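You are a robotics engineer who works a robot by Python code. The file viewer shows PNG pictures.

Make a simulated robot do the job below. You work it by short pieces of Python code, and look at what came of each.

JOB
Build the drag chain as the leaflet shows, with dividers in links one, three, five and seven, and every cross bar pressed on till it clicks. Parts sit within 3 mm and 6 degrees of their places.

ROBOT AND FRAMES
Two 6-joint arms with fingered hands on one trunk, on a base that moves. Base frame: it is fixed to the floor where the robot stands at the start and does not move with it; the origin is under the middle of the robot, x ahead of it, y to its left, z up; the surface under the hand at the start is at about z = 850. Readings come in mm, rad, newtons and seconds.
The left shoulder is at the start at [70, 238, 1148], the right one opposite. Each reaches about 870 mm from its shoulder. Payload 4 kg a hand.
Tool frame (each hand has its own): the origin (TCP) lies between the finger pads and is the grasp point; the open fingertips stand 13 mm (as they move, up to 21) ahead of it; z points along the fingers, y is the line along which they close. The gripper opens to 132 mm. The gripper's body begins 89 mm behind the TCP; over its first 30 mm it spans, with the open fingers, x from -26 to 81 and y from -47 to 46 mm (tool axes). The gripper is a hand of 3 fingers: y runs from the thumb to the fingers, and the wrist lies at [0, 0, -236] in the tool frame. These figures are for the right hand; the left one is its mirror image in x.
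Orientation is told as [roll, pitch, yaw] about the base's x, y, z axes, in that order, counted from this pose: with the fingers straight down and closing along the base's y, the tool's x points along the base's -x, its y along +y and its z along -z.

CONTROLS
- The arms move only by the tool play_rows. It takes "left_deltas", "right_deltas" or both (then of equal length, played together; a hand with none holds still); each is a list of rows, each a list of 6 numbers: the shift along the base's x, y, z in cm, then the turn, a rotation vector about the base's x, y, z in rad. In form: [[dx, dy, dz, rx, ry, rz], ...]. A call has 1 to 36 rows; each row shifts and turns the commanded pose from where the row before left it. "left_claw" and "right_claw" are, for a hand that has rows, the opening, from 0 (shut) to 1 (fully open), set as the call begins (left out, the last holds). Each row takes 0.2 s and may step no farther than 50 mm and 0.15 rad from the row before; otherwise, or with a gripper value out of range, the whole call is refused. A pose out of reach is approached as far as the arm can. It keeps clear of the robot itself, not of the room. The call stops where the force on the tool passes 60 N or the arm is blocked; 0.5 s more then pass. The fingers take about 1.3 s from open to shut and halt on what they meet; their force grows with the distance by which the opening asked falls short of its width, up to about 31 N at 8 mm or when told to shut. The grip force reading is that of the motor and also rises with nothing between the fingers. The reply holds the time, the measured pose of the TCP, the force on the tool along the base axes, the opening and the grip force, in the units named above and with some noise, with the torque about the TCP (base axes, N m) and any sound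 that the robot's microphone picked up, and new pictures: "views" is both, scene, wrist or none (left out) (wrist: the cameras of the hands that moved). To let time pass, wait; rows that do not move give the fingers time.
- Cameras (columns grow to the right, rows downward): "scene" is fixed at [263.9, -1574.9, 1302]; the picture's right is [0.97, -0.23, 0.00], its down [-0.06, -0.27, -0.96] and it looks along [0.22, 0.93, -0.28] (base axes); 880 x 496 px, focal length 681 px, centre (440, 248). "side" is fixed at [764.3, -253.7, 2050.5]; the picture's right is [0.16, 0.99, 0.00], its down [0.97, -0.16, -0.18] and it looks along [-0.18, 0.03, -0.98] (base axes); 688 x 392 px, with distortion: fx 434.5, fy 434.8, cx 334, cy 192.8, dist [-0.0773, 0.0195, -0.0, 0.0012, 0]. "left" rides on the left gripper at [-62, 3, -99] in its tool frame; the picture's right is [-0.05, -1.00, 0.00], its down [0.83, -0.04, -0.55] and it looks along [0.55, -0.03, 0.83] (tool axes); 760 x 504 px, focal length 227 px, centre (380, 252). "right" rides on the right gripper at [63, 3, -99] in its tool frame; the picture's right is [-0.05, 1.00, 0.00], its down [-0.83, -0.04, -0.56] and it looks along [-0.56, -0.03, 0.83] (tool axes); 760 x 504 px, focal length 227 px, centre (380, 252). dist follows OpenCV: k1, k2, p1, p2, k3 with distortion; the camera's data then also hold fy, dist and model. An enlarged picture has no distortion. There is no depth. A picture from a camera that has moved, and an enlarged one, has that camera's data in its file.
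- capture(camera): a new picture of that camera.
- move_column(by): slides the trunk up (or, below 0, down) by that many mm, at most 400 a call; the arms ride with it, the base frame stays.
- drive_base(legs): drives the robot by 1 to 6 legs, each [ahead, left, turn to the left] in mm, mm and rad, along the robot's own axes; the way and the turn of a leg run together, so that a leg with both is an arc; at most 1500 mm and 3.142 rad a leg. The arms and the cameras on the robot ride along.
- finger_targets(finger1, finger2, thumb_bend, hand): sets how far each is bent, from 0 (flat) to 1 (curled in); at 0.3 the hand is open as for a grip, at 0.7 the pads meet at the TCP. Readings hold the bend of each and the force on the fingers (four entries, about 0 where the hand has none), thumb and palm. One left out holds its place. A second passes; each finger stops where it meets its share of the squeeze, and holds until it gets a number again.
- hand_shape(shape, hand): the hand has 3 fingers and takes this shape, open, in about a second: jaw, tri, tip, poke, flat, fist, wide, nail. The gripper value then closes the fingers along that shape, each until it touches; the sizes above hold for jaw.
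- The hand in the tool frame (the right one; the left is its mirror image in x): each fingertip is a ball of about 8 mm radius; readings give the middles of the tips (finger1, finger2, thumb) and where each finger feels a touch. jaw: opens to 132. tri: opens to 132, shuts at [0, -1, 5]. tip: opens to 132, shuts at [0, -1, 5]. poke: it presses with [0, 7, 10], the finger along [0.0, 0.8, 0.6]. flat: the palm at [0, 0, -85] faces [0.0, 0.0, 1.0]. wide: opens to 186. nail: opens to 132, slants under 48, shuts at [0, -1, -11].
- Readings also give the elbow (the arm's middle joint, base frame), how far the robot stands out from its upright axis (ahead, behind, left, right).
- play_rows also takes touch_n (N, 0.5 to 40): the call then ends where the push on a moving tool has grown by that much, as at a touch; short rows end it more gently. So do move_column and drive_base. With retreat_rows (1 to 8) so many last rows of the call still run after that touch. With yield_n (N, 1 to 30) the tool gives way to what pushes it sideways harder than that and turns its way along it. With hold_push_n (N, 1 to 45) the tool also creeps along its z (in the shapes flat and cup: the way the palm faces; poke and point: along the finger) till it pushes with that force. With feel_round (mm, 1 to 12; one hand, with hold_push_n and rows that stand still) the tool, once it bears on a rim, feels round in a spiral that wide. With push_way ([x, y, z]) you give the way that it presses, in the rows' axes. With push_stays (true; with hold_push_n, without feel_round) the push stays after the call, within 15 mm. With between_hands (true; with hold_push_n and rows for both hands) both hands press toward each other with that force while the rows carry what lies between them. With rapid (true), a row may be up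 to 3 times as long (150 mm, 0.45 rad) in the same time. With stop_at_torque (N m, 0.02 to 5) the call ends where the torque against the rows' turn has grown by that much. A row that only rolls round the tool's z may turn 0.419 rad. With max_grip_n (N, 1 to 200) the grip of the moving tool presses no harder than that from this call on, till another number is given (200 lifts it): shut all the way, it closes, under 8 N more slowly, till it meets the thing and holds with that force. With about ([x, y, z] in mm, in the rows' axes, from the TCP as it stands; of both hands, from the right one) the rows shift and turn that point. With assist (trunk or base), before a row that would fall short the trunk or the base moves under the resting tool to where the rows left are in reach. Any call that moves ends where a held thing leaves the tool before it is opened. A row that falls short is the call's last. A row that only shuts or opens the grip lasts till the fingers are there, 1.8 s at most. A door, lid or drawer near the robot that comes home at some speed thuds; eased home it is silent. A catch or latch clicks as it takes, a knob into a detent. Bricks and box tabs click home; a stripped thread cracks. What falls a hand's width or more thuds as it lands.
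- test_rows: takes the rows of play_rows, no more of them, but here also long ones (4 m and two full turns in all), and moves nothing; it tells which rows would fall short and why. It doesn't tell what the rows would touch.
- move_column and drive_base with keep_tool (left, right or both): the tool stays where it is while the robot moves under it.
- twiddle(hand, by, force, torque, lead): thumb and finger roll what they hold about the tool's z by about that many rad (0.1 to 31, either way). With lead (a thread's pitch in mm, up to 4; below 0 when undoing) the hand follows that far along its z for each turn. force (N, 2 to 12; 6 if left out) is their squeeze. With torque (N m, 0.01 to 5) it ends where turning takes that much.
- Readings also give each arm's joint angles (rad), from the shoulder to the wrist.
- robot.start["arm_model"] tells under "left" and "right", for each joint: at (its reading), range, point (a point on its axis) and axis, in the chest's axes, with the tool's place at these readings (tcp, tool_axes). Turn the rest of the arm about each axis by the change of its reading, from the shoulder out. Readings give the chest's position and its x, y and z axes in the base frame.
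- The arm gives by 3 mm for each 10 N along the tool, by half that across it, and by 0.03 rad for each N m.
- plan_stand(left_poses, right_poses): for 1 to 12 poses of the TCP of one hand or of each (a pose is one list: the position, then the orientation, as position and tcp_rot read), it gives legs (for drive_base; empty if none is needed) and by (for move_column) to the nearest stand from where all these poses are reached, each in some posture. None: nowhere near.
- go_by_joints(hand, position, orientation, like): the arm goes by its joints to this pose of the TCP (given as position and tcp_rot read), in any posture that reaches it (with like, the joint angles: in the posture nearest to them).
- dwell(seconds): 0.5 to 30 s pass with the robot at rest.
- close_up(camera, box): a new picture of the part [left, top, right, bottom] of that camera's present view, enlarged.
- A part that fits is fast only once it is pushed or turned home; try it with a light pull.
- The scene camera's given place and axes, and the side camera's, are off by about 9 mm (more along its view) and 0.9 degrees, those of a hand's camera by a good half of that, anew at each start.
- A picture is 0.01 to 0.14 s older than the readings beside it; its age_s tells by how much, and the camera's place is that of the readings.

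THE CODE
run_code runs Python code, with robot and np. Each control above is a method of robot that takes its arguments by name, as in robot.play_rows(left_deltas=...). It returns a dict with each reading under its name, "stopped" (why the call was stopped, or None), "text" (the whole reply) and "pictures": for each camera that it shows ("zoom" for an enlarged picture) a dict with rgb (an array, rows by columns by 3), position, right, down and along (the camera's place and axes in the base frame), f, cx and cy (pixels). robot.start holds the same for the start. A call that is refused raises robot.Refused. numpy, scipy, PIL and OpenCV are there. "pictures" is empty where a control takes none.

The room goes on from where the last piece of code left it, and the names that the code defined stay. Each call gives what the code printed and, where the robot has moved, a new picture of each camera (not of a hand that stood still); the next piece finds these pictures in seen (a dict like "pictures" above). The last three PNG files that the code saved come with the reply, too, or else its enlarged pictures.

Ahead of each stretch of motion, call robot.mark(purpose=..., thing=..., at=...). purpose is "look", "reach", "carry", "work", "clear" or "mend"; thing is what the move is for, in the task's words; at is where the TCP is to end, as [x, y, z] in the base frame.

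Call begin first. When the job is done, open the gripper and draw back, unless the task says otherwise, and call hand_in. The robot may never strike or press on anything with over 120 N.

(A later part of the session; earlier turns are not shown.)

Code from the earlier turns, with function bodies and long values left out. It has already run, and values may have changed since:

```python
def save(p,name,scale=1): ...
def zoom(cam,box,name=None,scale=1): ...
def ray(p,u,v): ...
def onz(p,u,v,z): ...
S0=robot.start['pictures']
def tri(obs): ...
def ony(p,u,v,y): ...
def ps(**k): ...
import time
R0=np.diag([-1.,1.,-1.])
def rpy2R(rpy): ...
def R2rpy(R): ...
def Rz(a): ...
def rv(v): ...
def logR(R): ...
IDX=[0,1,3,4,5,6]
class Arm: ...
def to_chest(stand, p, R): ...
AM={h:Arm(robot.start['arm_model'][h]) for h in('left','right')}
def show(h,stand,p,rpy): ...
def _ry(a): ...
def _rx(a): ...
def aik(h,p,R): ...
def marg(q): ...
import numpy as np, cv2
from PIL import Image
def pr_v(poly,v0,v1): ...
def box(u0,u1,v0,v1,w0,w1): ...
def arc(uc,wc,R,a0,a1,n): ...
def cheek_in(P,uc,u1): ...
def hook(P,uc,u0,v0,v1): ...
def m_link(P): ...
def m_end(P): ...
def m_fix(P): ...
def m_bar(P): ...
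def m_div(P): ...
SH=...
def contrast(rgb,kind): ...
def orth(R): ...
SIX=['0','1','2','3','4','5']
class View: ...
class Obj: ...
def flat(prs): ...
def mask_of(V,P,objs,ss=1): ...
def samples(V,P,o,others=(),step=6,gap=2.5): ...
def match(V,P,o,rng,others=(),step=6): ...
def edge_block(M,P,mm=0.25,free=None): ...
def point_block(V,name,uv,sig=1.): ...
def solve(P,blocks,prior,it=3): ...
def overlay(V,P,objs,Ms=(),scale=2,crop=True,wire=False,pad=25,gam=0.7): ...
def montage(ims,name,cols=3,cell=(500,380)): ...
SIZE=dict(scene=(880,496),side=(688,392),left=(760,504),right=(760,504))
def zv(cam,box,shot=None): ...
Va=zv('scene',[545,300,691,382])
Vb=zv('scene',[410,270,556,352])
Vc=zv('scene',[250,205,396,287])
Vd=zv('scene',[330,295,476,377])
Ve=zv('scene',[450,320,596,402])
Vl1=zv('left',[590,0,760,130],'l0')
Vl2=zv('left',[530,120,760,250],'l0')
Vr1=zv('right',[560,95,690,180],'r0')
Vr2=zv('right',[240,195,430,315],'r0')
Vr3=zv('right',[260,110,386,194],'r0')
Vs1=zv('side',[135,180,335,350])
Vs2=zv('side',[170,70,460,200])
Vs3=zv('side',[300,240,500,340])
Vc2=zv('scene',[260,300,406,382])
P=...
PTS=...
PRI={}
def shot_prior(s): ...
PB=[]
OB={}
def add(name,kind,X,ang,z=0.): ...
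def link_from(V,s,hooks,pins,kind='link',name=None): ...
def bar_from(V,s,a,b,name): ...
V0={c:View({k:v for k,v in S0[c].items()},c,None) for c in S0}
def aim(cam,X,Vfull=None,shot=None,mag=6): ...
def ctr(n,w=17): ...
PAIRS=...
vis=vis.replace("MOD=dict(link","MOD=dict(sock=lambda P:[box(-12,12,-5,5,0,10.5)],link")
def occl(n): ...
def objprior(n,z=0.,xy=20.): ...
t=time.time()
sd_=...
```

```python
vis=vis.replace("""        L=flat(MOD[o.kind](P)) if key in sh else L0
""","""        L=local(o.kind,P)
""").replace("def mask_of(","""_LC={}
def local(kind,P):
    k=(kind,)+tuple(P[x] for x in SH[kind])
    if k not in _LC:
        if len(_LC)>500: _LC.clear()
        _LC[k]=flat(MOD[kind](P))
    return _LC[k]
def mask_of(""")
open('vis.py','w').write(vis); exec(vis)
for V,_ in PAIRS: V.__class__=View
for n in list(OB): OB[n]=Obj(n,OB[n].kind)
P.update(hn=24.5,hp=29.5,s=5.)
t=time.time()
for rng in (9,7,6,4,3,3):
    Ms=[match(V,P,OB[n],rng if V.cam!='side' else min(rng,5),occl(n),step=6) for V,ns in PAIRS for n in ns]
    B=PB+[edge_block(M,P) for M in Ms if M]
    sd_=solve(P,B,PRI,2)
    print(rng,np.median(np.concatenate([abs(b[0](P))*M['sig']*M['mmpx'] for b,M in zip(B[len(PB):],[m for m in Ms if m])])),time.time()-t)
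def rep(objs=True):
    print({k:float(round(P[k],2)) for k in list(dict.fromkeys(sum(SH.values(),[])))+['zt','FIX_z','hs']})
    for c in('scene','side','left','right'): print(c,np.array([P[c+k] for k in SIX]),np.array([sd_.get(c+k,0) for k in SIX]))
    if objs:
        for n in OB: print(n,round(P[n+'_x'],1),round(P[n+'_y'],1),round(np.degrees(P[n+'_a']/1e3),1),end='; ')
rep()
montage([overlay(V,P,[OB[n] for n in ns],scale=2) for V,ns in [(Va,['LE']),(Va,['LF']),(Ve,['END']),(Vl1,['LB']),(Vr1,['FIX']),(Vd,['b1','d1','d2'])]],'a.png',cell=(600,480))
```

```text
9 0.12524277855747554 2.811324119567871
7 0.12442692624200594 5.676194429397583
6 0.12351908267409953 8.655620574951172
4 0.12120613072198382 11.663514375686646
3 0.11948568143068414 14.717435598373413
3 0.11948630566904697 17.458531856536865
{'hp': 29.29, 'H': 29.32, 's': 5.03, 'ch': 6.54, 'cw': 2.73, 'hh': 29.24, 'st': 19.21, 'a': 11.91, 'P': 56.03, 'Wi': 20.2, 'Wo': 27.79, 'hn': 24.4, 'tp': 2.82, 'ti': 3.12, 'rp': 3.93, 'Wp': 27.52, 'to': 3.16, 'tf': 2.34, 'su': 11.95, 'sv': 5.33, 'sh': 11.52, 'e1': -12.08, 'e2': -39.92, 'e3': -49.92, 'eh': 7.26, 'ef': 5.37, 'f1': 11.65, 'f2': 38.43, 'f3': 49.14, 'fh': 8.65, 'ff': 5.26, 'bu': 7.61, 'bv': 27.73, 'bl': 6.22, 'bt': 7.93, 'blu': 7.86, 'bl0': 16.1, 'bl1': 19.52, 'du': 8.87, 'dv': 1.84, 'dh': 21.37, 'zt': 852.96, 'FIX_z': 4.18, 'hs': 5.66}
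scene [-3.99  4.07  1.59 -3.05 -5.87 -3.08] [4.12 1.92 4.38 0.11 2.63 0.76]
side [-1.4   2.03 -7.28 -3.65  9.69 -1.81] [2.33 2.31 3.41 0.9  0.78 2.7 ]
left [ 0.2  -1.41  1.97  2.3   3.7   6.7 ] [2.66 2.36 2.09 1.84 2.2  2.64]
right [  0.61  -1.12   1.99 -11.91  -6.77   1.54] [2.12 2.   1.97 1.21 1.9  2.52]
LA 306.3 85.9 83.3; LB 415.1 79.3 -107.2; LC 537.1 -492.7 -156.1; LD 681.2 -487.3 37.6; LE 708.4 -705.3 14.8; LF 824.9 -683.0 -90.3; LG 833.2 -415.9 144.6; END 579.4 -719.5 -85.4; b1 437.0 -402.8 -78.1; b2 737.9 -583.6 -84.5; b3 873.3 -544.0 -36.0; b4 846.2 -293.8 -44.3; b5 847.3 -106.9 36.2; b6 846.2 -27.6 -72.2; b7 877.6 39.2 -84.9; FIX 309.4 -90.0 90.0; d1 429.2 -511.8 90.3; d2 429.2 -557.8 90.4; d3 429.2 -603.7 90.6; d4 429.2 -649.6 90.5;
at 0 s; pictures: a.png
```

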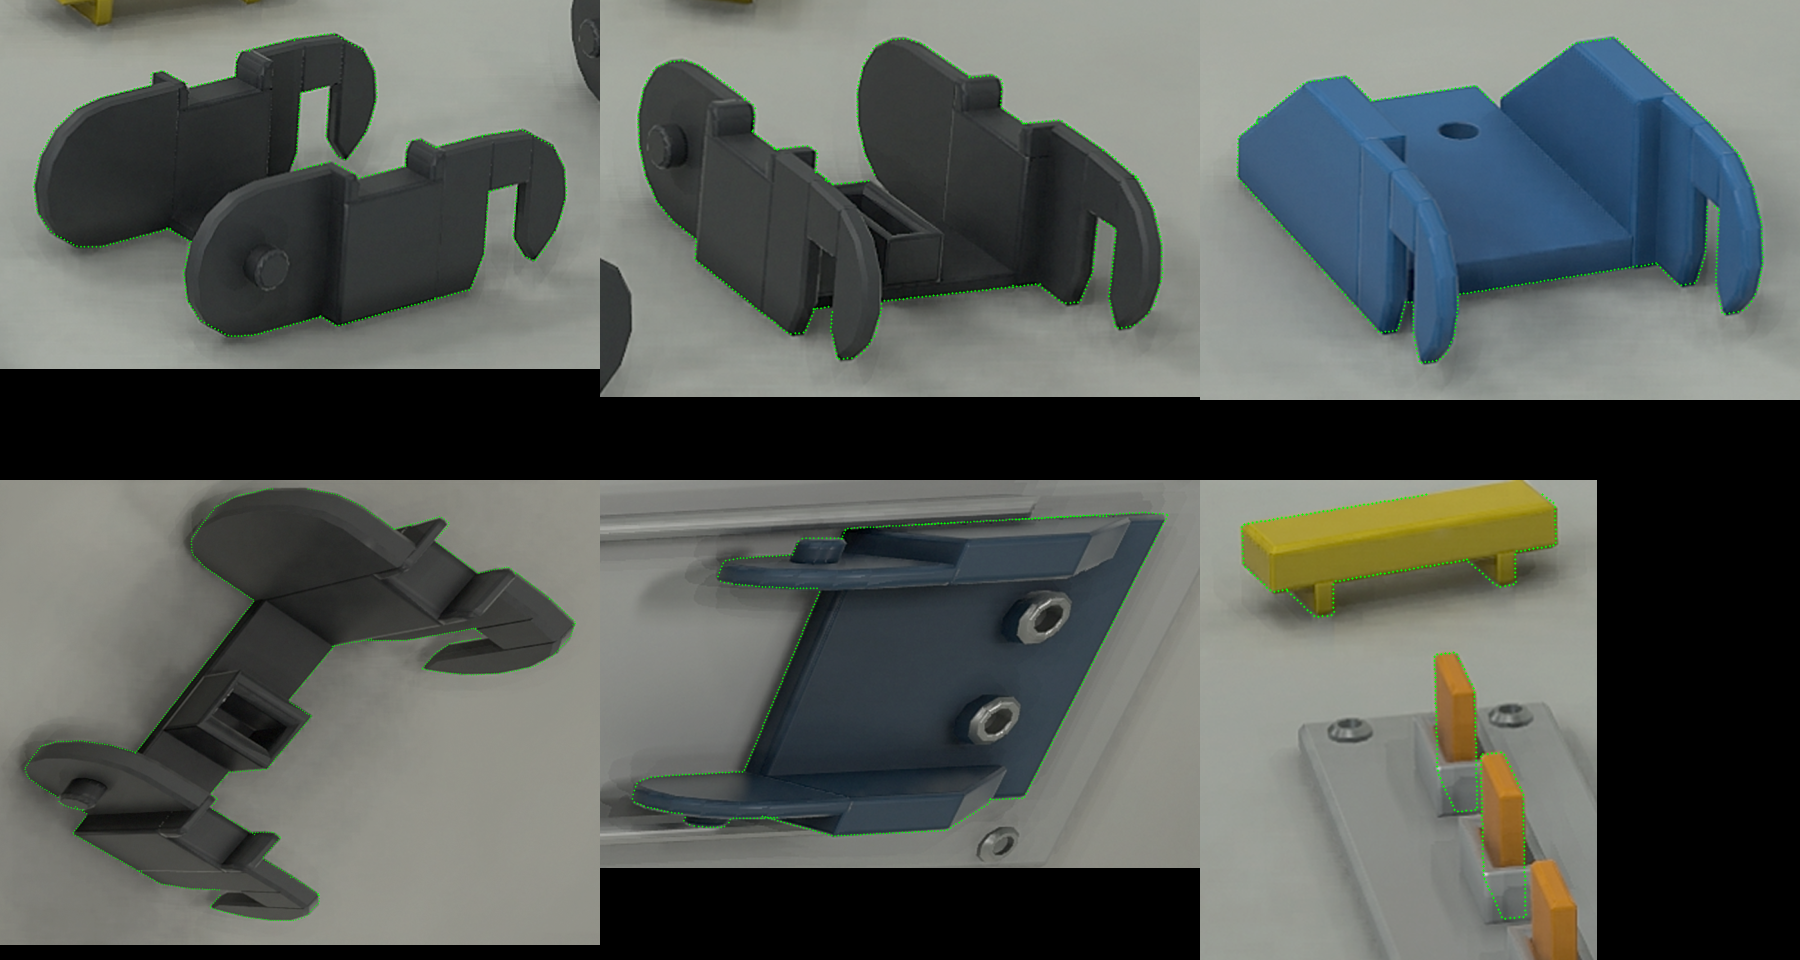

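```python
def Rt(psi): return Rz(psi)@R0
def best(stand,p,R,h='right'):
    pc,Rc=to_chest(stand,p,R);b=None
    for fam,q,el in aik(h,pc,Rc):
        if fam=='down' and q[4]<0: return q,Rz(stand[2])@el+[stand[0],stand[1],stand[3]]
    return None,None
def mg(stand,p,R,yaw=True):
    q,el=best(stand,p,R)
    if q is None: return -1
    m=marg(q);m[2]=min(m[2],q[2]-0.42);m[1]=min(m[1],1.25-q[1])
    return m.min() if yaw else m[:5].min()
def colclear(st):
    c=np.array([[-55,90],[-55,-90],[-200,90],[-200,-90]])@Rz(st[2])[:2,:2].T+st[:2]
    return 229-c[:,0].max()
def LY(n): return -90-56*n
def pick_pose(n): return np.array([P[n+'_x'],P[n+'_y'],880.]),P[n+'_a']*1e-3-np.pi
def cover(st,poses,up=70):
    return min(min(mg(st,np.array(p)+[0,0,dz],Rt(ps if ps is not None else 0),ps is not None) for dz in(0,up)) for p,ps in poses)
def search(poses,xs,ys,ths,dzs,n=6,up=70):
    out=[]
    for x in xs:
        for th in ths:
            if colclear((x,0,th))<30: continue
            for y in ys:
                for dz in dzs:
                    st=(x,y,th,1148+dz);m=1
                    for ps_ in poses:
                        m=min(m,cover(st,[ps_],up))
                        if m<0: break
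                    if m>0: out.append((round(m,2),x,y,round(np.degrees(th)),dz))
    out.sort(reverse=True);return out
def pl(n): return (np.array([309.4,LY(n),884.]),-np.pi/2)
t=time.time()
o=search([pick_pose('LA'),pick_pose('LB'),pl(1),pl(2)],range(-150,1,50),range(-200,351,50),np.radians([0,15,30,45,60]),(200,250,300,340))
print(len(o),o[:12]); print([a for a in o if a[3]==0][:5],time.time()-t)
for nm,poses in dict(CD=[pick_pose('LC'),pick_pose('LD'),pl(3),pl(4)],G5=[pick_pose('LG'),pl(5)],G3=[pick_pose('LG'),pl(3)],E=[pick_pose('LE'),pl(6)],F7=[pick_pose('LF'),pl(7)],F3=[pick_pose('LF'),pl(3)],END=[pick_pose('END'),pl(8)]).items():
    o=search(poses,range(0,251,40),range(-750,1,50),np.radians([0,15,30,45,60]),(200,250,300,340));print(nm,len(o),o[:6])
print(time.time()-t)
```

```text
81 [(np.float64(0.31), -100, -200, 60, 340), (np.float64(0.28), -150, 200, 15, 340), (np.float64(0.27), -150, -100, 45, 340), (np.float64(0.27), -150, -200, 60, 340), (np.float64(0.23), -150, 250, 15, 340), (np.float64(0.22), -150, 150, 15, 340), (np.float64(0.22), -150, 50, 30, 340), (np.float64(0.2), -150, -150, 45, 340), (np.float64(0.19), -150, 250, 0, 340), (np.float64(0.19), -150, 150, 15, 300), (np.float64(0.18), -50, -200, 60, 340), (np.float64(0.18), -150, 300, 0, 340)]
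[(np.float64(0.19), -150, 250, 0, 340), (np.float64(0.18), -150, 300, 0, 340), (np.float64(0.17), -100, 300, 0, 340), (np.float64(0.17), -150, 300, 0, 300), (np.float64(0.17), -150, 250, 0, 300)] 0.7578127384185791
CD 19 [(np.float64(0.17), 160, -50, 0, 340), (np.float64(0.15), 80, -100, 15, 340), (np.float64(0.12), 200, -50, 0, 340), (np.float64(0.12), 120, -100, 15, 340), (np.float64(0.11), 120, -50, 0, 300), (np.float64(0.1), 120, -50, 15, 340)]
G5 3 [(np.float64(0.03), 80, -300, 45, 300), (np.float64(0.02), 80, -350, 60, 340), (np.float64(0.02), 80, -350, 60, 300)]
G3 0 []
E 22 [(np.float64(0.12), 80, -300, 30, 340), (np.float64(0.12), 0, -450, 45, 300), (np.float64(0.09), 120, -300, 30, 340), (np.float64(0.09), 40, -400, 45, 340), (np.float64(0.08), 160, -250, 15, 340), (np.float64(0.08), 40, -350, 45, 340)]
F7 0 []
F3 0 []
END 55 [(np.float64(0.22), 80, -200, 0, 300), (np.float64(0.19), 120, -200, 0, 340), (np.float64(0.18), 40, -200, 0, 250), (np.float64(0.18), 40, -250, 0, 300), (np.float64(0.18), 40, -450, 30, 340), (np.float64(0.16), 80, -250, 0, 340)]
7.43007230758667
at 0 s; pictures: none, as the robot has not moved
```

```python
t=time.time()
ST=[(x,y,np.radians(th),1148+dz) for th in (0,15,30,45) for x in range(-150,251,25) for y in range(-600,301,40) for dz in (300,) if colclear((x,0,np.radians(th)))>=40]
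STa=np.array(ST);print(len(ST))
FE={}
def feas(key,poses,up=70):
    FE[key]=np.array([cover(st,poses,up) for st in ST]);return FE[key]
for n in 'LA LB LC LD LE LF LG END'.split(): feas(n,[pick_pose(n)])
for i in range(1,9): feas('p%d'%i,[pl(i)])
print({k:(int((v>0.12).sum()),float(v.max().round(2))) for k,v in FE.items()},time.time()-t)
D=np.linalg.norm(STa[:,None,:2]-STa[None,:,:2],axis=2)/400+abs(STa[:,None,2]-STa[None,:,2])/0.7;D=np.where(D>0,D+1.0,0)
def dp(seq,start,thr=0.12):
    c=np.linalg.norm(STa[:,:2]-start[:2],axis=1)/400+abs(STa[:,2]-start[2])/0.7;c=np.where(c>0.01,c+1,0);bk=[];ip=None
    for k,key in enumerate(seq):
        ii=np.where(FE[key]>thr)[0]
        if len(ii)==0: return 1e9,None
        if ip is None: cc=c[ii];b=None
        else: M=cc[:,None]+D[np.ix_(ip,ii)];b=M.argmin(0);cc=M.min(0)
        cc=cc-0.5*np.minimum(FE[key][ii],0.3);bk.append((ii,b));ip=ii
    j=cc.argmin();tot=cc[j];path=[]
    for ii,b in bk[::-1]:
        path.append(ii[j])
        if b is not None: j=b[j]
    return tot,path[::-1]
import itertools
res=[]
for perm in itertools.permutations('LC LD LE LF LG'.split()):
    seq=['LA','p1','LB','p2']+sum([[n,'p%d'%(i+3)] for i,n in enumerate(perm)],[])+['END','p8']
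    tot,path=dp(seq,np.zeros(3));res.append((tot,seq,path))
res.sort(key=lambda r:r[0])
for tot,seq,path in res[:3]:
    print(round(tot,2),[(k,int(ST[i][0]),int(ST[i][1]),round(np.degrees(ST[i][2])),float(FE[k][i].round(2))) for k,i in zip(seq,path)])
print(time.time()-t)
```

```text
1334
{'LA': (120, 0.4), 'LB': (241, 0.46), 'LC': (469, 0.49), 'LD': (312, 0.48), 'LE': (178, 0.47), 'LF': (17, 0.38), 'LG': (57, 0.49), 'END': (75, 0.43), 'p1': (203, 0.45), 'p2': (213, 0.46), 'p3': (219, 0.47), 'p4': (227, 0.47), 'p5': (232, 0.48), 'p6': (228, 0.47), 'p7': (226, 0.47), 'p8': (220, 0.47)} 9.663854598999023
9.03 [('LA', -125, -120, 45, 0.15), ('p1', -125, -120, 45, 0.35), ('LB', -125, -120, 45, 0.25), ('p2', -125, -120, 45, 0.3), ('LG', 100, -240, 45, 0.29), ('p3', -50, -320, 45, 0.19), ('LD', -50, -320, 45, 0.32), ('p4', -50, -320, 45, 0.23), ('LC', -25, -400, 45, 0.25), ('p5', -25, -400, 45, 0.24), ('LE', -25, -480, 45, 0.21), ('p6', -25, -480, 45, 0.14), ('LF', 100, -560, 45, 0.17), ('p7', -75, -600, 45, 0.16), ('END', -75, -600, 45, 0.29), ('p8', -75, -600, 45, 0.16)]
9.03 [('LA', -125, -120, 45, 0.15), ('p1', -125, -120, 45, 0.35), ('LB', -125, -120, 45, 0.25), ('p2', -125, -120, 45, 0.3), ('LG', 100, -240, 45, 0.29), ('p3', -50, -320, 45, 0.19), ('LD', -50, -320, 45, 0.32), ('p4', -50, -320, 45, 0.23), ('LC', -25, -400, 45, 0.25), ('p5', -25, -400, 45, 0.24), ('LF', 125, -480, 45, 0.16), ('p6', -25, -480, 45, 0.14), ('LE', -25, -480, 45, 0.21), ('p7', -25, -480, 45, 0.19), ('END', -100, -520, 45, 0.12), ('p8', -100, -520, 45, 0.3)]
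9.06 [('LA', -125, -120, 45, 0.15), ('p1', -125, -120, 45, 0.35), ('LB', -125, -120, 45, 0.25), ('p2', -125, -120, 45, 0.3), ('LG', 100, -240, 45, 0.29), ('p3', -25, -280, 45, 0.22), ('LC', -50, -400, 45, 0.28), ('p4', -50, -400, 45, 0.15), ('LD', -50, -400, 45, 0.34), ('p5', -50, -400, 45, 0.2), ('LE', -25, -480, 45, 0.21), ('p6', -25, -480, 45, 0.14), ('LF', 100, -560, 45, 0.17), ('p7', -75, -600, 45, 0.16), ('END', -75, -600, 45, 0.29), ('p8', -75, -600, 45, 0.16)]
12.349910736083984
at 0 s; pictures: none, as the robot has not moved
```

```python
mot=r'''
LAST={}
LOG=[]
def took(r,show=True,tag=''):
    global LAST
    LAST=r;LOG.append({k:v for k,v in r.items() if k!='pictures'})
    if show:
        known=('left_','right_','stopped','text','clock','trunk travel','robot x','stands out','chest','pictures')
        ex={k:v for k,v in r.items() if not k.startswith(known)}
        print(tag,'t',r.get('clock'),'pos',r.get('right_position'),'rot',r.get('right_tcp_rot'),'F',r.get('right_force'),'w',r.get('right_grip_width'),'g',r.get('right_gripper_force'),'STOP:'+str(r['stopped']) if r['stopped'] else '',ex or '')
    return r
def tcp(): return np.array(LAST['right_position'],float),rpy2R(LAST['right_tcp_rot'])
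def stand():
    c=LAST['chest position'];a=LAST['chest axes'][0];return (c[0],c[1],np.arctan2(a[1],a[0]),c[2])
def drive_to(x,y,th,**k):
    s=stand();d=Rz(-s[2])[:2,:2]@np.array([x-s[0],y-s[1]]);a=th-s[2]
    if abs(a)<0.02: a=0.
    else: d=np.linalg.solve(np.array([[np.sin(a),np.cos(a)-1],[1-np.cos(a),np.sin(a)]])/a,d)
    r=took(robot.drive_base(legs=[[float(d[0]),float(d[1]),float(a)]],**k),tag='drive');print('  stand',np.array(stand()),r['robot x, y, heading']);return r
def make_path(p0,R0_,wps,R1=None,turn=None,v=42.,w=0.13,blend=30.,rot=(0.,1.),n=None):
    """poses along a rounded polyline, eased; turn = yaw change to take (rad), else the shortest way"""
    pts=[np.array(p0,float)]+[np.array(q,float) for q in wps];D=[pts[0]]
    for i in range(1,len(pts)-1):
        a,b,c=pts[i-1:i+2];la,lc=np.linalg.norm(a-b),np.linalg.norm(c-b)
        if min(la,lc)<1e-6: continue
        bl=blend[i-1] if np.ndim(blend) else blend
        A=b+(a-b)/la*min(bl,la*(0.9 if i==1 else 0.5));C=b+(c-b)/lc*min(bl,lc*(0.9 if i==len(pts)-2 else 0.5))
        for t in np.linspace(0,1,12): D.append((1-t)**2*A+2*t*(1-t)*b+t*t*C)
    D.append(pts[-1]);D=np.array(D);s=np.r_[0,np.cumsum(np.linalg.norm(np.diff(D,axis=0),axis=1))];L=s[-1]
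    R1=R0_ if R1 is None else R1
    if turn is None: M=R1@R0_.T;turn=np.arctan2(M[1,0]-M[0,1],M[0,0]+M[1,1])
    rest=logR(R0_.T@Rz(-turn)@R1)
    def ease(t,e=0.25):
        t=np.clip(t,0,1);return np.where(t<e,t*t/(2*e),np.where(t>1-e,1-e-(1-t)**2/(2*e),t-e/2))/(1-e)
    for N in range(n or 1,200):
        t=np.arange(N+1)/N;u=ease(t)*L;X=np.stack([np.interp(u,s+np.arange(len(s))*1e-9,D[:,k]) for k in range(3)],1)
        a=ease((t-rot[0])/(rot[1]-rot[0]),0.15)
        if np.linalg.norm(np.diff(X,axis=0),axis=1).max()<=v and np.diff(a).max()*(abs(turn)+np.linalg.norm(rest))<=w: break
    return X,[Rz(turn*k)@R0_@rv(rest*k) for k in a]
def rows_of(X,Rs): return [[float(x) for x in np.r_[(X[i+1]-X[i])/10,logR(Rs[i+1]@Rs[i].T)]] for i in range(len(X)-1)]
def check(X,Rs,st=None,quiet=False):
    st=st or stand();Q=[];E=[]
    for x,R in zip(X,Rs):
        q,e=best(st,x,R)
        if q is None: print('  unreachable at',x);return -1
        Q.append(q);E.append(e)
    Q=np.array(Q);m=np.array([marg(q) for q in Q]).min(0);j=abs(np.diff(Q,axis=0)).max()
    if not quiet: print('  rows',len(X)-1,'margins',m,'jump %.2f'%j,'elbow zmin %.0f'%np.array(E)[:,2].min())
    return m.min() if j<0.8 else -1
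def go(wps,R1=None,claw=None,turn=None,v=42.,w=0.13,blend=30.,rot=(0.,1.),n=None,hold=0,dry=False,tag='go',minm=0.03,**k):
    p,R=tcp();X,Rs=make_path(p,R,wps,R1,turn,v,w,blend,rot,n);rows=rows_of(X,Rs)+[[0.]*6]*hold
    m=check(X,Rs,quiet=not dry and len(rows)<8)
    if dry: return X,Rs,rows
    if m<minm: raise RuntimeError('path margin %.2f'%m)
    if len(rows)>8 and len(rows)<=36:
        t=robot.test_rows(right_deltas=rows)
        if 'would fall short' in t['text']: raise RuntimeError(t['text'])
    if claw is not None: k['right_claw']=claw
    while rows:
        r=took(robot.play_rows(right_deltas=rows[:36],**k),tag=tag);rows=rows[36:]
        if r['stopped']: break
    return r
def q7(q): return [float(x) for x in (q[0],q[1],0.,q[2],q[3],q[4],q[5])]
def L3(x): return [float(round(v,1)) for v in x]
'''
open('mot.py','w').write(mot); exec(mot)
took(robot.start,False)
pA,psA=pick_pose('LA')
robot.mark(purpose='reach',thing='link one',at=L3(pA))
r=took(robot.move_column(by=300))
r=drive_to(-125,-120,np.radians(45))
print(r['text'])
```

```text
t 4.2 pos [300.0, -454.4, 1467.8] rot [-0.001, 0.002, 0.001] F [-0.7, 0.4, 0.3] w 132.0 g 0.0  
drive t 6.9 pos [406.3, -232.4, 1468.4] rot [-0.002, 0.004, 0.781] F [0.0, -0.2, 0.8] w 132.0 g 0.1  
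  stand [-124.7  -119.2     0.78 1446.4 ] [-127.5, -120.8, 0.78]
clock: 6.9
left_position: [-132.9, 332.0, 1333.8]
left_tcp_rot: [0.001, 0.004, 0.781]
left_force: [-0.1, 0.0, 0.5]
left_moment: [-0.02, 0.03, -0.02]
left_grip_width: 131.7
left_gripper_force: 0.2
left_shape: jaw
left_bend: [0.3, 0.3, 0.3]
left_finger forces: [0.1, 0.0, 0.1, 0.0, 0.0, 0.0]
left_fingertips: [[-12.0, 74.6, 5.4], [11.6, 74.2, 5.5], [0.3, -75.2, 4.4]]
left_joint angles: [0.239, 2.187, 0.0, 2.398, -0.96, 1.316, -0.901]
left_elbow: [-438.0, 272.2, 1634.0]
right_position: [406.3, -232.4, 1468.4]
right_tcp_rot: [-0.002, 0.004, 0.781]
right_force: [0.0, -0.2, 0.8]
right_moment: [0.0, 0.02, -0.01]
right_grip_width: 132.0
right_gripper_force: 0.1
right_shape: jaw
right_bend: [0.3, 0.3, 0.3]
right_finger forces: [0.1, 0.1, 0.0, 0.0, 0.0, 0.1]
right_fingertips: [[11.2, 74.3, 5.9], [-12.6, 73.9, 4.8], [-0.1, -74.5, 3.5]]
right_joint angles: [0.592, 1.953, 0.0, 1.946, -1.002, 1.99, 1.953]
right_elbow: [268.7, -480.6, 1560.5]
trunk travel left (down, up): [-893.0, 47.0]
robot x, y, heading: [-127.5, -120.8, 0.78]
stands out: [403.0, 264.0, 580.0, 610.0]
chest position: [-124.7, -119.2, 1446.4]
chest axes: [[0.7111, 0.7031, -0.0019], [-0.7031, 0.7111, 0.0001], [0.0014, 0.0013, 1.0]]
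at 7 s; pictures: scene, right, left, side
```

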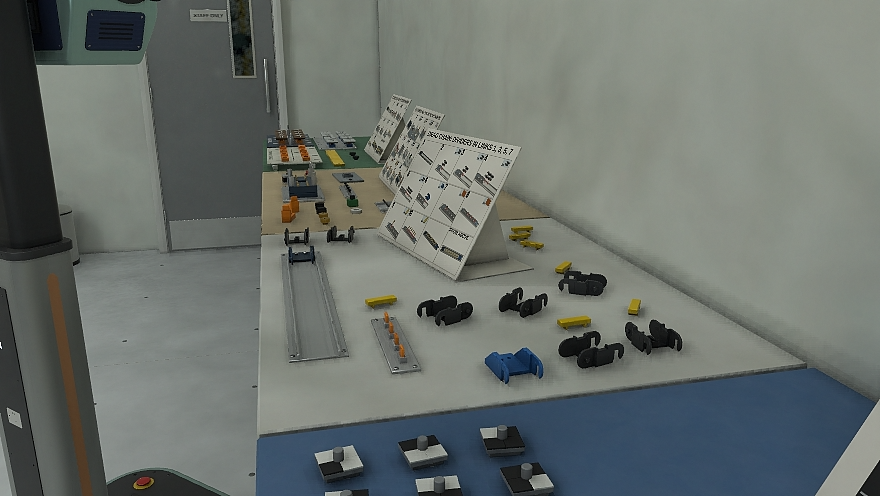

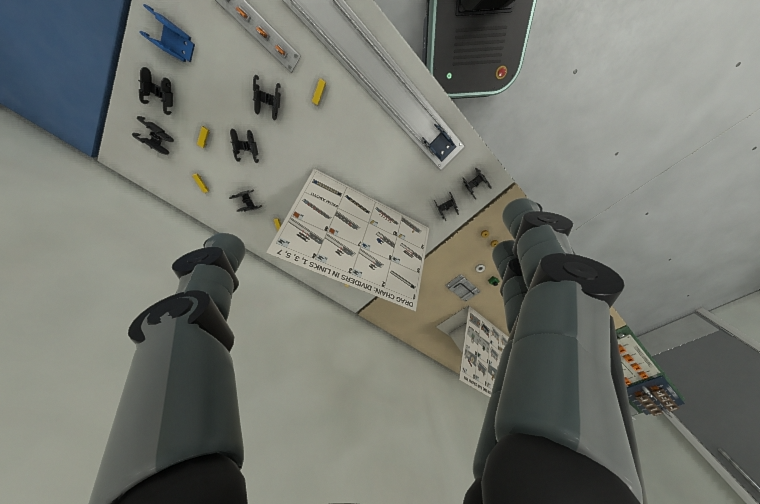

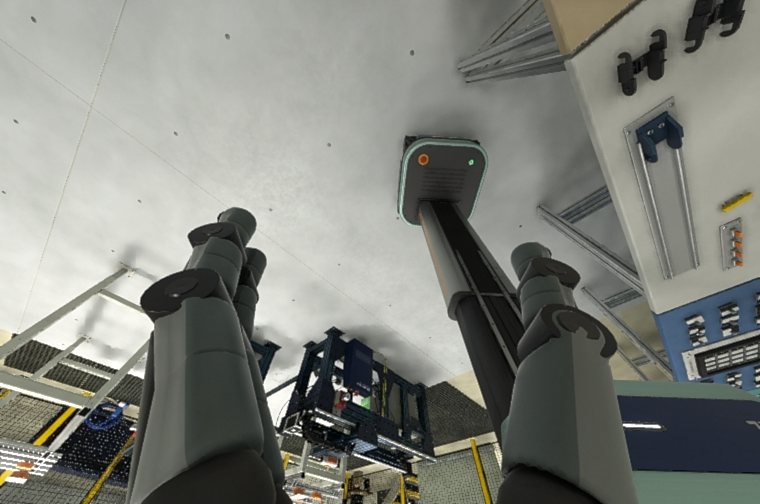

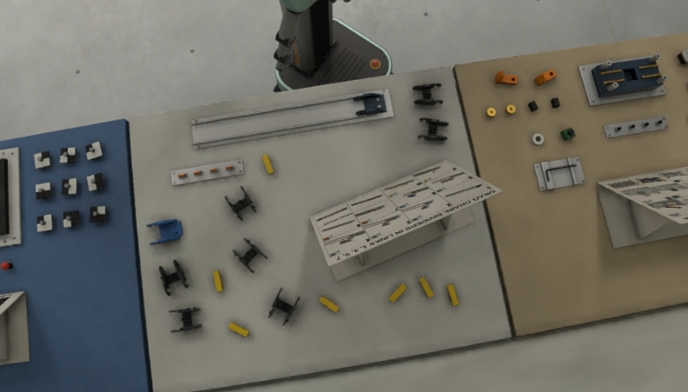

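```python
VL=View(seen['left'],'left','l1'); VR=View(seen['right'],'right','r1')
W1=zv('left',[390,0,680,290],'l1'); save({'rgb':W1.rgb},'a.png',1.6)
W2=zv('left',[510,170,690,380],'l1'); save({'rgb':W2.rgb},'b.png',1.6)
# leaflet, flattened
W3=zv('right',[262,165,435,315],'r1')
C=np.array([[505.2,100,852],[605.9,-309,854],[749.5,-273,1117],[648,128,1117]])
src=np.array([[428,226],[314,169],[267,252],[417,310]],np.float32)
srcz=(src-[380,252])/227.1*W3.f+[W3.cx,W3.cy]
Hm=cv2.getPerspectiveTransform(srcz.astype(np.float32),np.array([[0,1000],[1400,1000],[1400,0],[0,0]],np.float32))
Image.fromarray(cv2.warpPerspective(W3.rgb,Hm,(1400,1000),flags=cv2.INTER_CUBIC)).save('c.png')
```

```text
at 7 s; pictures: a.png, b.png, c.png
```

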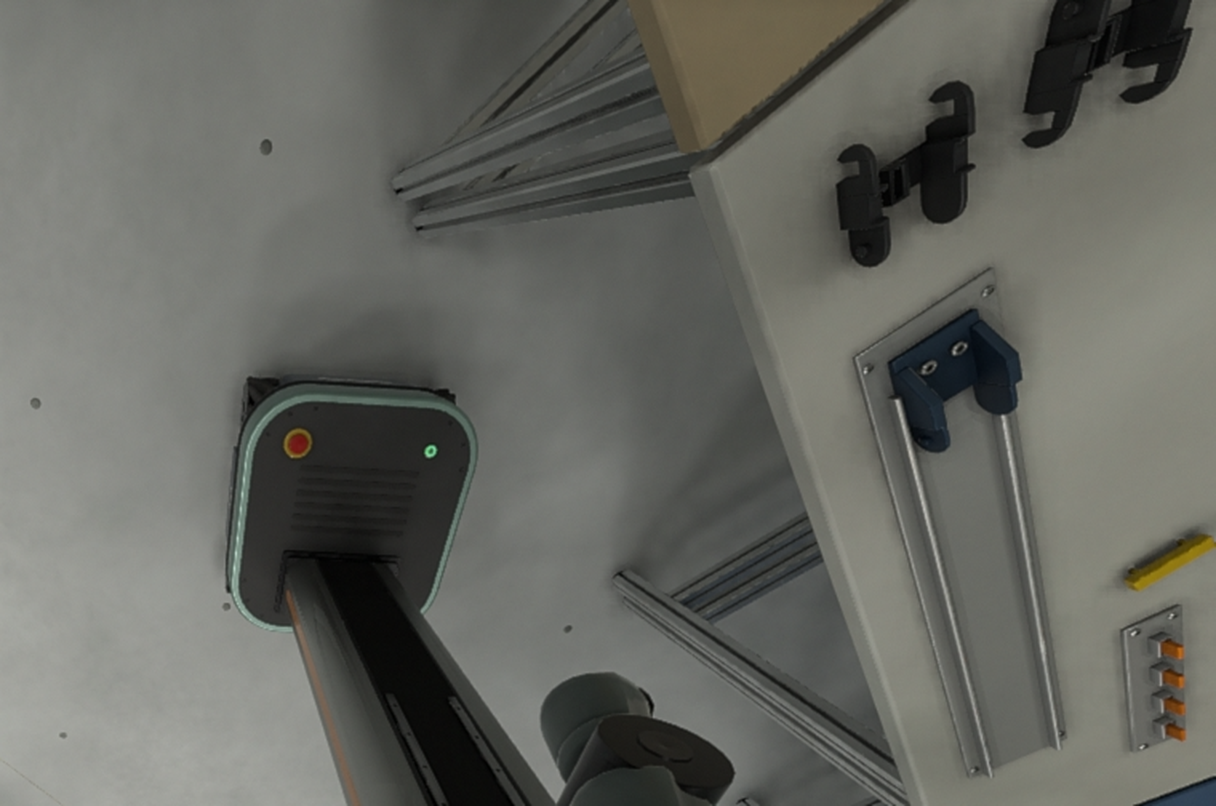

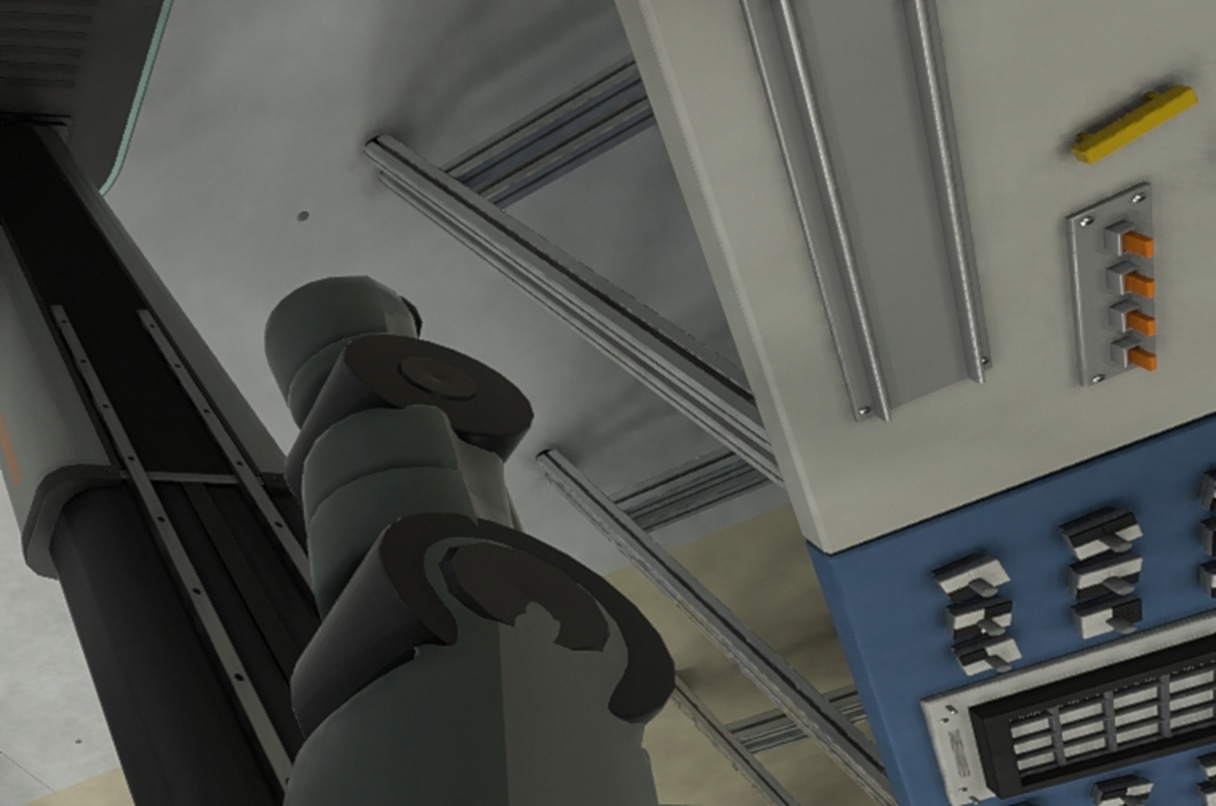

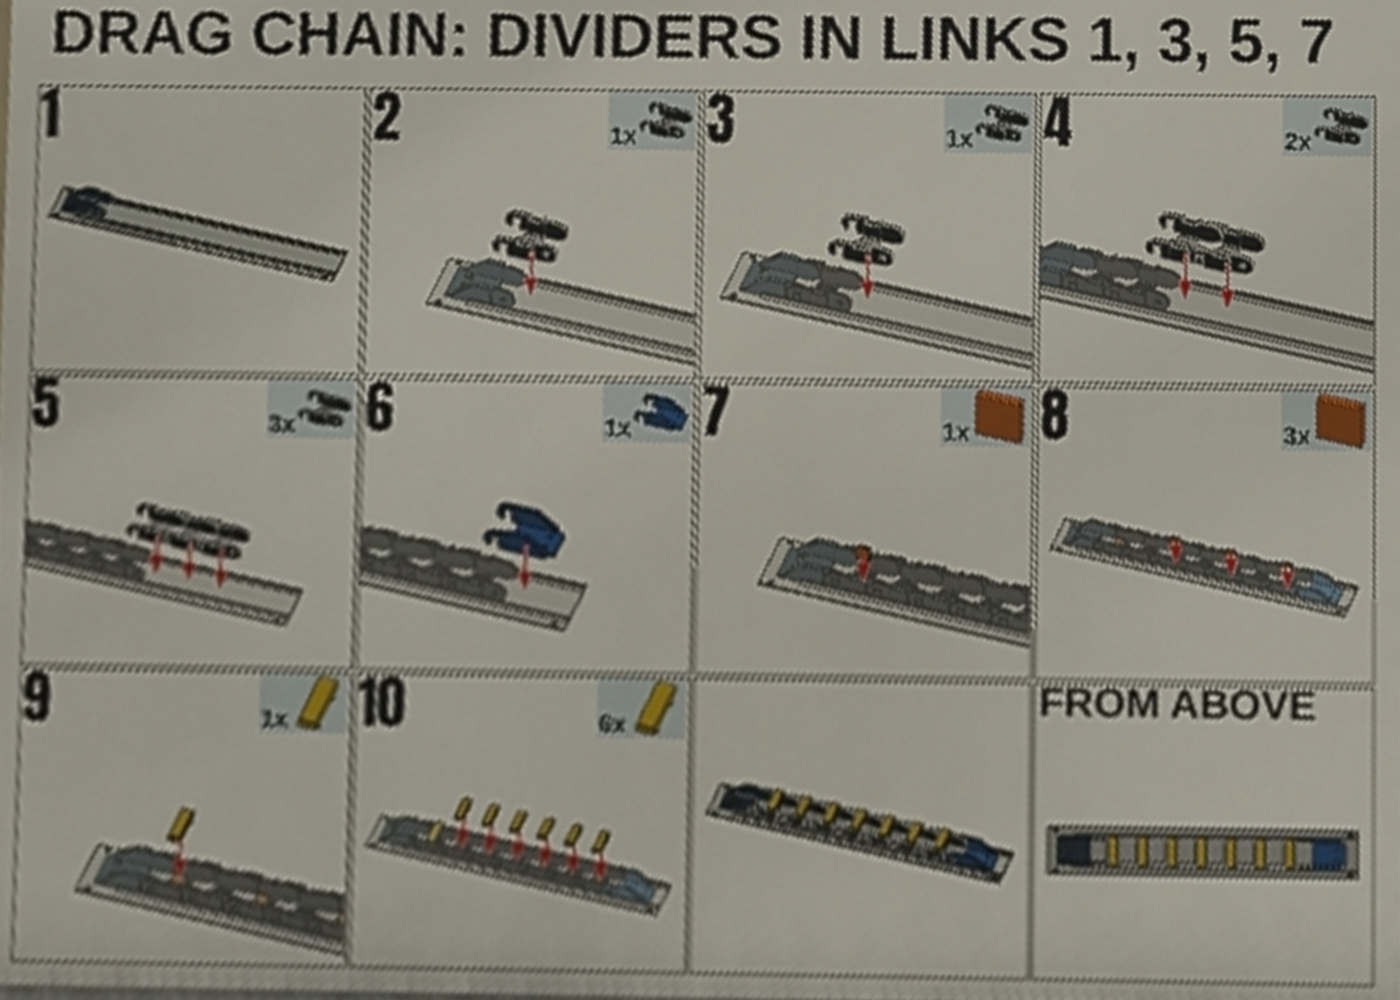

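```python
for uv in [(418,232),(410,208),(398,195),(392,178),(617,573),(613,582),(628,568)]: print(uv,W1.onz(P,uv[0]/1.6,uv[1]/1.6,0))
for uv in [(365,148),(385,137),(377,178)]: print(uv,W2.onz(P,uv[0]/1.6,uv[1]/1.6,0))
s=stand()
for uv,z in [((248,378),80),((455,392),80),((478,440),250),((350,385),250),((232,580),250),((270,630),250),((435,595),250),((228,590),80),((285,552),260),((397,557),260)]:
    X=W1.onz(P,uv[0]/1.6,uv[1]/1.6,z);print('base',uv,Rz(-s[2])@(X-[s[0],s[1],0]))
def full(cam,shot):
    return View(robot.capture(camera=cam)['pictures'][cam],cam,shot)
NEW=[(aim('right',(ctr('LA')+ctr('LB')+ctr('FIX'))/3,VR,'r1',5),['LA','LB','FIX']),(aim('right',(ctr('LC')+ctr('b1')+ctr('d1'))/3,VR,'r1',5),['LC','b1']),(aim('right',(ctr('LD')+ctr('LG'))/2,VR,'r1',5),['LD','LG','b2','b3']),(aim('right',(ctr('LE')+ctr('END'))/2,VR,'r1',5),['LE','END']),
     (aim('left',ctr('LA'),VL,'l1',5),['LA','LB']),(aim('left',ctr('FIX'),VL,'l1'),['FIX']),(aim('left',(ctr('d1')+ctr('b1'))/2,VL,'l1'),['b1','d1','d2','d3','d4'])]
PAIRS+=NEW;PRI.update(shot_prior('l1'));PRI.update(shot_prior('r1'))
def bundle(rngs=(5,3),pairs=None):
    global sd_,Ms
    for rng in rngs:
        Ms=[match(V,P,OB[n],rng if any(V is v for v,_ in NEW) else 3,occl(n),step=7) for V,ns in PAIRS for n in ns]
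        B=PB+[edge_block(M,P) for M in Ms if M]
        sd_=solve(P,B,PRI,2)
        e=[(M['V'].shot,np.median(abs(b[0](P))*M['sig']*M['mmpx'])) for b,M in zip(B[len(PB):],[m for m in Ms if m])]
        print(rng,{s:float(np.round(np.median([x for a,x in e if a==s]),2)) for s in dict.fromkeys(a for a,_ in e)})
bundle((14,8,4));rep()
for s in('r0','r1','l0','l1'): print(s,np.array([P[s+'_'+k] for k in SIX]))
```

```text
(418, 232) [270.02 139.48   0.  ]
(410, 208) [277.1  179.54   0.  ]
(398, 195) [270.79 209.77   0.  ]
(392, 178) [275.27 237.14   0.  ]
(617, 573) [ 286.39 -759.5     0.  ]
(613, 582) [ 270.44 -776.17    0.  ]
(628, 568) [ 310.6  -764.26    0.  ]
(365, 148) [ 272.18 -770.57    0.  ]
(385, 137) [ 305.63 -773.27    0.  ]
(377, 178) [ 266.04 -841.8     0.  ]
base (248, 378) [217.61 194.29  80.  ]
base (455, 392) [ 216.24 -208.13   80.  ]
base (478, 440) [ 163.21 -203.72  250.  ]
base (350, 385) [236.74  38.83 250.  ]
base (232, 580) [-124.26  200.23  250.  ]
base (270, 630) [-231.    109.09  250.  ]
base (435, 595) [-132.29 -212.32  250.  ]
base (228, 590) [-221.3   188.14   80.  ]
base (285, 552) [-56.58 105.47 260.  ]
base (397, 557) [ -53.86 -111.99  260.  ]
14 {None: 0.14, 'l0': 0.17, 'r0': 0.15, 'r1': 0.15, 'l1': 1.06}
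8 {None: 0.11, 'l0': 0.17, 'r0': 0.11, 'r1': 0.12, 'l1': 0.2}
4 {None: 0.12, 'l0': 0.16, 'r0': 0.11, 'r1': 0.12, 'l1': 0.09}
{'hp': 29.21, 'H': 29.18, 's': 5.09, 'ch': 6.43, 'cw': 2.67, 'hh': 29.15, 'st': 19.21, 'a': 11.88, 'P': 55.98, 'Wi': 20.21, 'Wo': 27.73, 'hn': 24.33, 'tp': 2.86, 'ti': 3.03, 'rp': 3.9, 'Wp': 27.49, 'to': 3.2, 'tf': 2.3, 'su': 12.02, 'sv': 5.33, 'sh': 11.42, 'e1': -12.19, 'e2': -39.9, 'e3': -49.83, 'eh': 7.14, 'ef': 5.27, 'f1': 11.42, 'f2': 39.22, 'f3': 48.93, 'fh': 8.1, 'ff': 5.26, 'bu': 7.59, 'bv': 27.66, 'bl': 6.16, 'bt': 7.94, 'blu': 7.75, 'bl0': 16.09, 'bl1': 19.48, 'du': 8.91, 'dv': 1.88, 'dh': 21.32, 'zt': 853.08, 'FIX_z': 4.04, 'hs': 5.58}
scene [-5.49  3.21  7.27 -3.07 -7.24 -3.49] [3.32 1.78 2.06 0.11 2.42 0.7 ]
side [ 1.43  3.13 -5.53 -3.95  9.29 -3.35] [1.87 1.37 2.14 0.88 0.74 2.48]
left [-0.41 -3.66 -0.3   5.03  8.76  7.69] [1.22 1.59 1.72 1.24 1.7  2.27]
right [  5.45  -0.2    3.   -11.72  -5.61   0.99] [0.75 1.23 1.55 0.9  1.62 2.24]
LA 308.4 89.0 83.1; LB 417.1 82.3 -107.3; LC 538.1 -489.1 -156.2; LD 681.8 -484.0 37.5; LE 708.7 -701.6 14.7; LF 825.0 -679.5 -90.3; LG 833.8 -412.8 144.5; END 580.0 -715.6 -85.5; b1 438.3 -399.2 -78.1; b2 738.3 -580.1 -84.6; b3 873.5 -540.8 -36.0; b4 846.9 -291.0 -44.4; b5 848.3 -104.4 36.1; b6 847.3 -25.2 -72.2; b7 878.8 41.4 -85.0; FIX 311.2 -86.4 89.9; d1 430.3 -508.0 89.9; d2 430.2 -553.9 90.0; d3 430.1 -599.8 90.0; d4 430.0 -645.6 90.2; r0 [-0.71 -0.06  0.12 -0.84 -0.42 -0.62]
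r1 [ 0.75  0.06 -0.1   0.49  0.25  0.65]
l0 [-0.66 -0.1  -0.14 -0.29 -0.42 -0.16]
l1 [0.66 0.08 0.14 0.44 0.68 0.39]
at 7 s; pictures: 088_zoom.png, 089_zoom.png, 090_zoom.png
```

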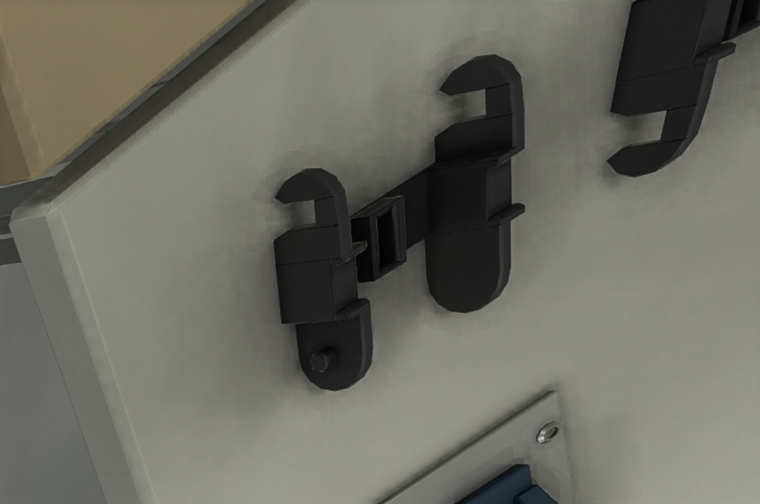

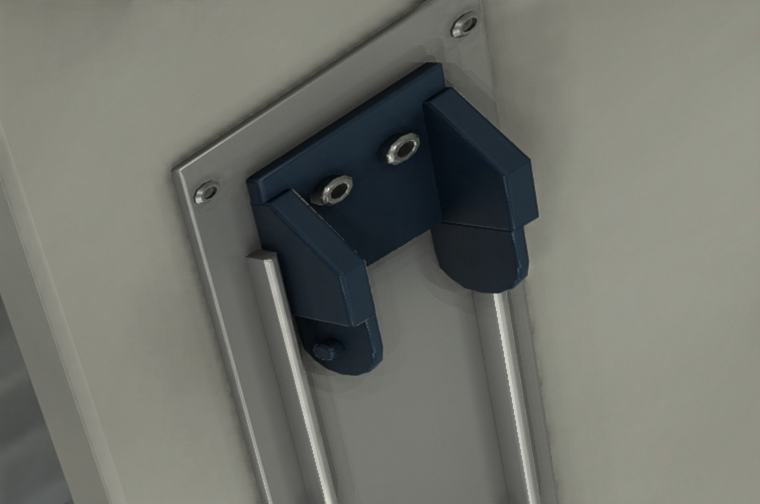

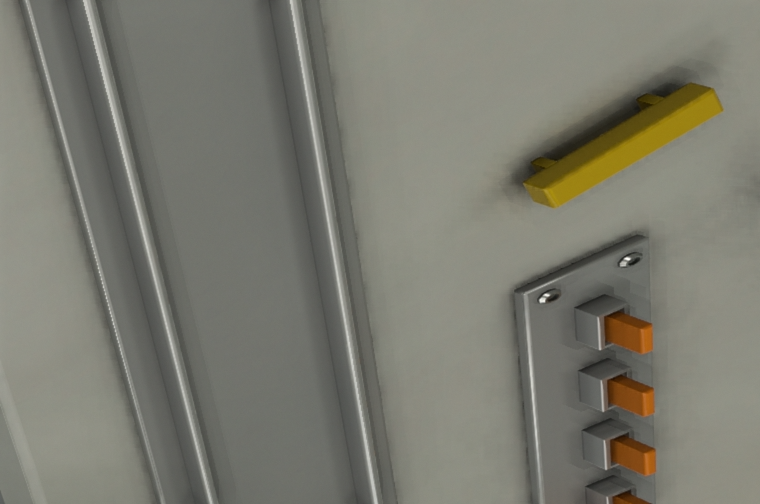

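```python
def blank(): Image.fromarray(np.zeros((4,4,3),np.uint8)).save('z.png')
pA,psA=pick_pose('LA');hov=np.r_[pA[:2],960.]
s=stand();qg,el=best(s,hov,Rt(psA));print(qg,marg(qg),el)
qc=np.array(LAST['right_joint angles'])[IDX]
for t in np.linspace(0,1,11):
    x,Q,Pp,A=AM['right'].fk(qc+(qg-qc)*t);W=lambda v:(Rz(s[2])@v+[s[0],s[1],s[3]]).round()
    print(round(t,1),W(x),'wrist',W(Pp[4]),'elbow',W(Pp[2]),(Rz(s[2])@Q[:,2]).round(1))
blank()
```

```text
[ 0.14 -0.26  1.69 -0.27 -1.83  0.87] [1.29 0.14 0.82 2.59 0.18 2.13] [  84.6  -129.33 1144.6 ]
0.0 [ 406. -232. 1470.] wrist [ 406. -232. 1706.] elbow [ 270. -481. 1563.] [ 0. -0. -1.]
0.1 [ 422. -109. 1448.] wrist [ 448. -221. 1655.] elbow [ 313. -465. 1506.] [-0.1  0.5 -0.9]
0.2 [ 432.   -7. 1473.] wrist [ 482. -202. 1597.] elbow [ 341. -442. 1444.] [-0.2  0.8 -0.5]
0.3 [ 462.   54. 1517.] wrist [ 504. -178. 1533.] elbow [ 355. -412. 1380.] [-0.2  1.  -0.1]
0.4 [ 524.   75. 1544.] wrist [ 513. -148. 1467.] elbow [ 352. -376. 1317.] [0.  0.9 0.3]
0.5 [ 603.   68. 1519.] wrist [ 508. -114. 1401.] elbow [ 334. -337. 1259.] [0.4 0.8 0.5]
0.6 [ 668.   52. 1428.] wrist [ 490.  -76. 1340.] elbow [ 301. -295. 1210.] [0.8 0.5 0.4]
0.7 [ 681.   43. 1286.] wrist [ 458.  -35. 1286.] elbow [ 257. -252. 1171.] [0.9 0.3 0. ]
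0.8 [ 619.   50. 1130.] wrist [ 415.    6. 1242.] elbow [ 204. -209. 1147.] [ 0.9  0.2 -0.5]
0.9 [ 485.   69. 1010.] wrist [ 364.   48. 1212.] elbow [ 145. -168. 1138.] [ 0.5  0.1 -0.9]
1.0 [308.  89. 960.] wrist [ 308.   89. 1196.] elbow [  84. -129. 1145.] [ 0.  0. -1.]
at 7 s; pictures: none, as the robot has not moved
```

```python
robot.mark(purpose='reach',thing='link one',at=L3([pA[0],pA[1],880]))
try:
    r=took(robot.go_by_joints(hand='right',position=L3(hov),orientation=[0.,0.,float(psA)],like=q7(qg)))
    print(r['right_joint angles'],r['chest position'])
except robot.Refused as e: print('refused',e)
blank()
```

```text
refused it found no way there; nothing moved
at 7 s; pictures: scene, side
```

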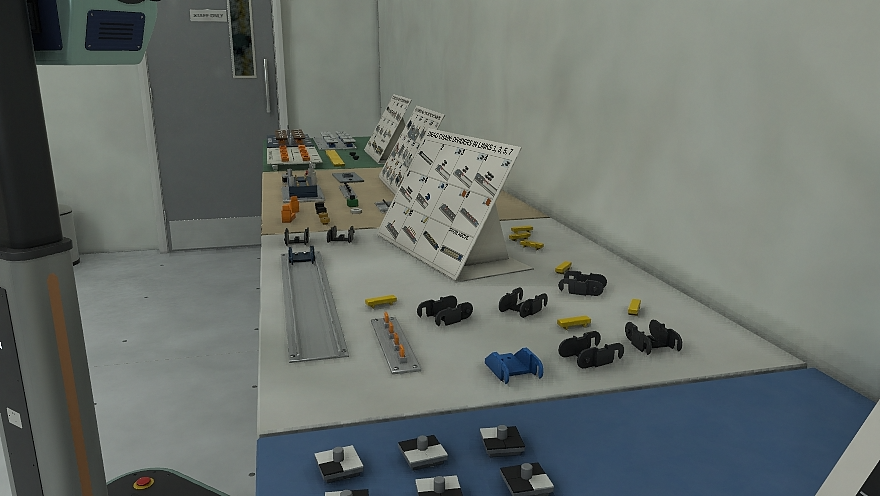

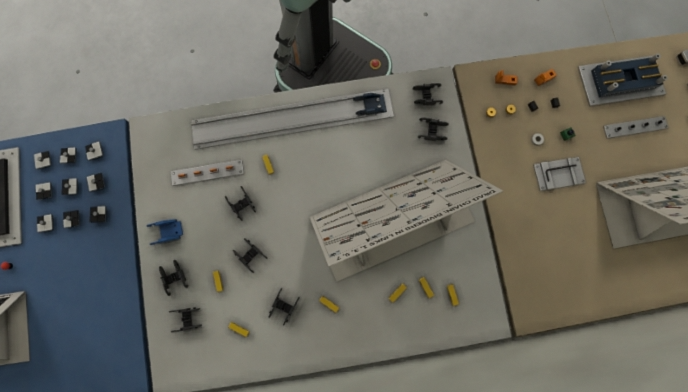

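```python
from scipy.optimize import minimize
def fkw(q,s=None):
    s=s or stand();x,Q,Pp,A=AM['right'].fk(q);o=np.array([s[0],s[1],s[3]]);return Rz(s[2])@x+o,Rz(s[2])@Q,Pp@Rz(s[2]).T+o
def segdev(qa,qb,n=9):
    X=np.array([fkw(qa+(qb-qa)*t)[0] for t in np.linspace(0,1,n)]);d=X[-1]-X[0];L=np.linalg.norm(d)
    t=np.clip((X-X[0])@d/L**2,0,1);return np.linalg.norm(X-X[0]-t[:,None]*d,axis=1).max(),min(X[0,2],X[-1,2])-X[:,2].min(),np.linalg.norm(np.diff(X,axis=0),axis=1).sum(),X
def cost(qv):
    c=0
    for a,b in((qc,qv),(qv,qg)):
        dv,sk,L,X=segdev(a,b);c+=L+60*np.linalg.norm(a-b)+10*max(0,dv-150)+10*max(0,sk-10)+3*np.maximum(0,X[:,0]-520).sum()
    return c+3000*max(0,qv[4]+0.45)+3000*np.maximum(0,0.15-marg(qv)).sum()+3000*max(0,qv[1]-1.2)
o=minimize(cost,qc+(qg-qc)*0.65,method='Powell',options=dict(maxfev=2500));qv=o.x
print(qv,o.fun,fkw(qv)[0],R2rpy(fkw(qv)[1]))
for a,b in((qc,qv),(qv,qg)): z=segdev(a,b,7);print(np.array(z[:3]),z[3].round().tolist())
blank()
```

```text
[-0.09 -0.25  2.36  1.13 -0.49  1.24] 1638.050641971166 [ 344.41  148.49 1431.52] [-2.27  0.65  2.22]
[150.     0.   689.74] [[406.0, -232.0, 1470.0], [323.0, -72.0, 1434.0], [262.0, 7.0, 1511.0], [308.0, 27.0, 1583.0], [397.0, 50.0, 1557.0], [416.0, 101.0, 1470.0], [344.0, 148.0, 1432.0]]
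[126.5    0.   561.44] [[344.0, 148.0, 1432.0], [338.0, 207.0, 1349.0], [333.0, 240.0, 1252.0], [328.0, 241.0, 1152.0], [323.0, 211.0, 1062.0], [317.0, 157.0, 996.0], [308.0, 89.0, 960.0]]
at 7 s; pictures: none, as the robot has not moved
```

```python
xv,Rv,_=fkw(qv)
try:
    r=took(robot.go_by_joints(hand='right',position=L3(xv),orientation=[float(a) for a in R2rpy(Rv)],like=q7(qv)))
    print(r['right_joint angles'],r['chest position'])
    if not r['stopped']:
        r=took(robot.go_by_joints(hand='right',position=L3(hov),orientation=[0.,0.,float(psA)],like=q7(qg)))
        print(r['right_joint angles'],r['chest position'])
except robot.Refused as e: print('refused',e)
blank()
```

```text
refused it found no way there; nothing moved
at 7 s; pictures: scene, side
```

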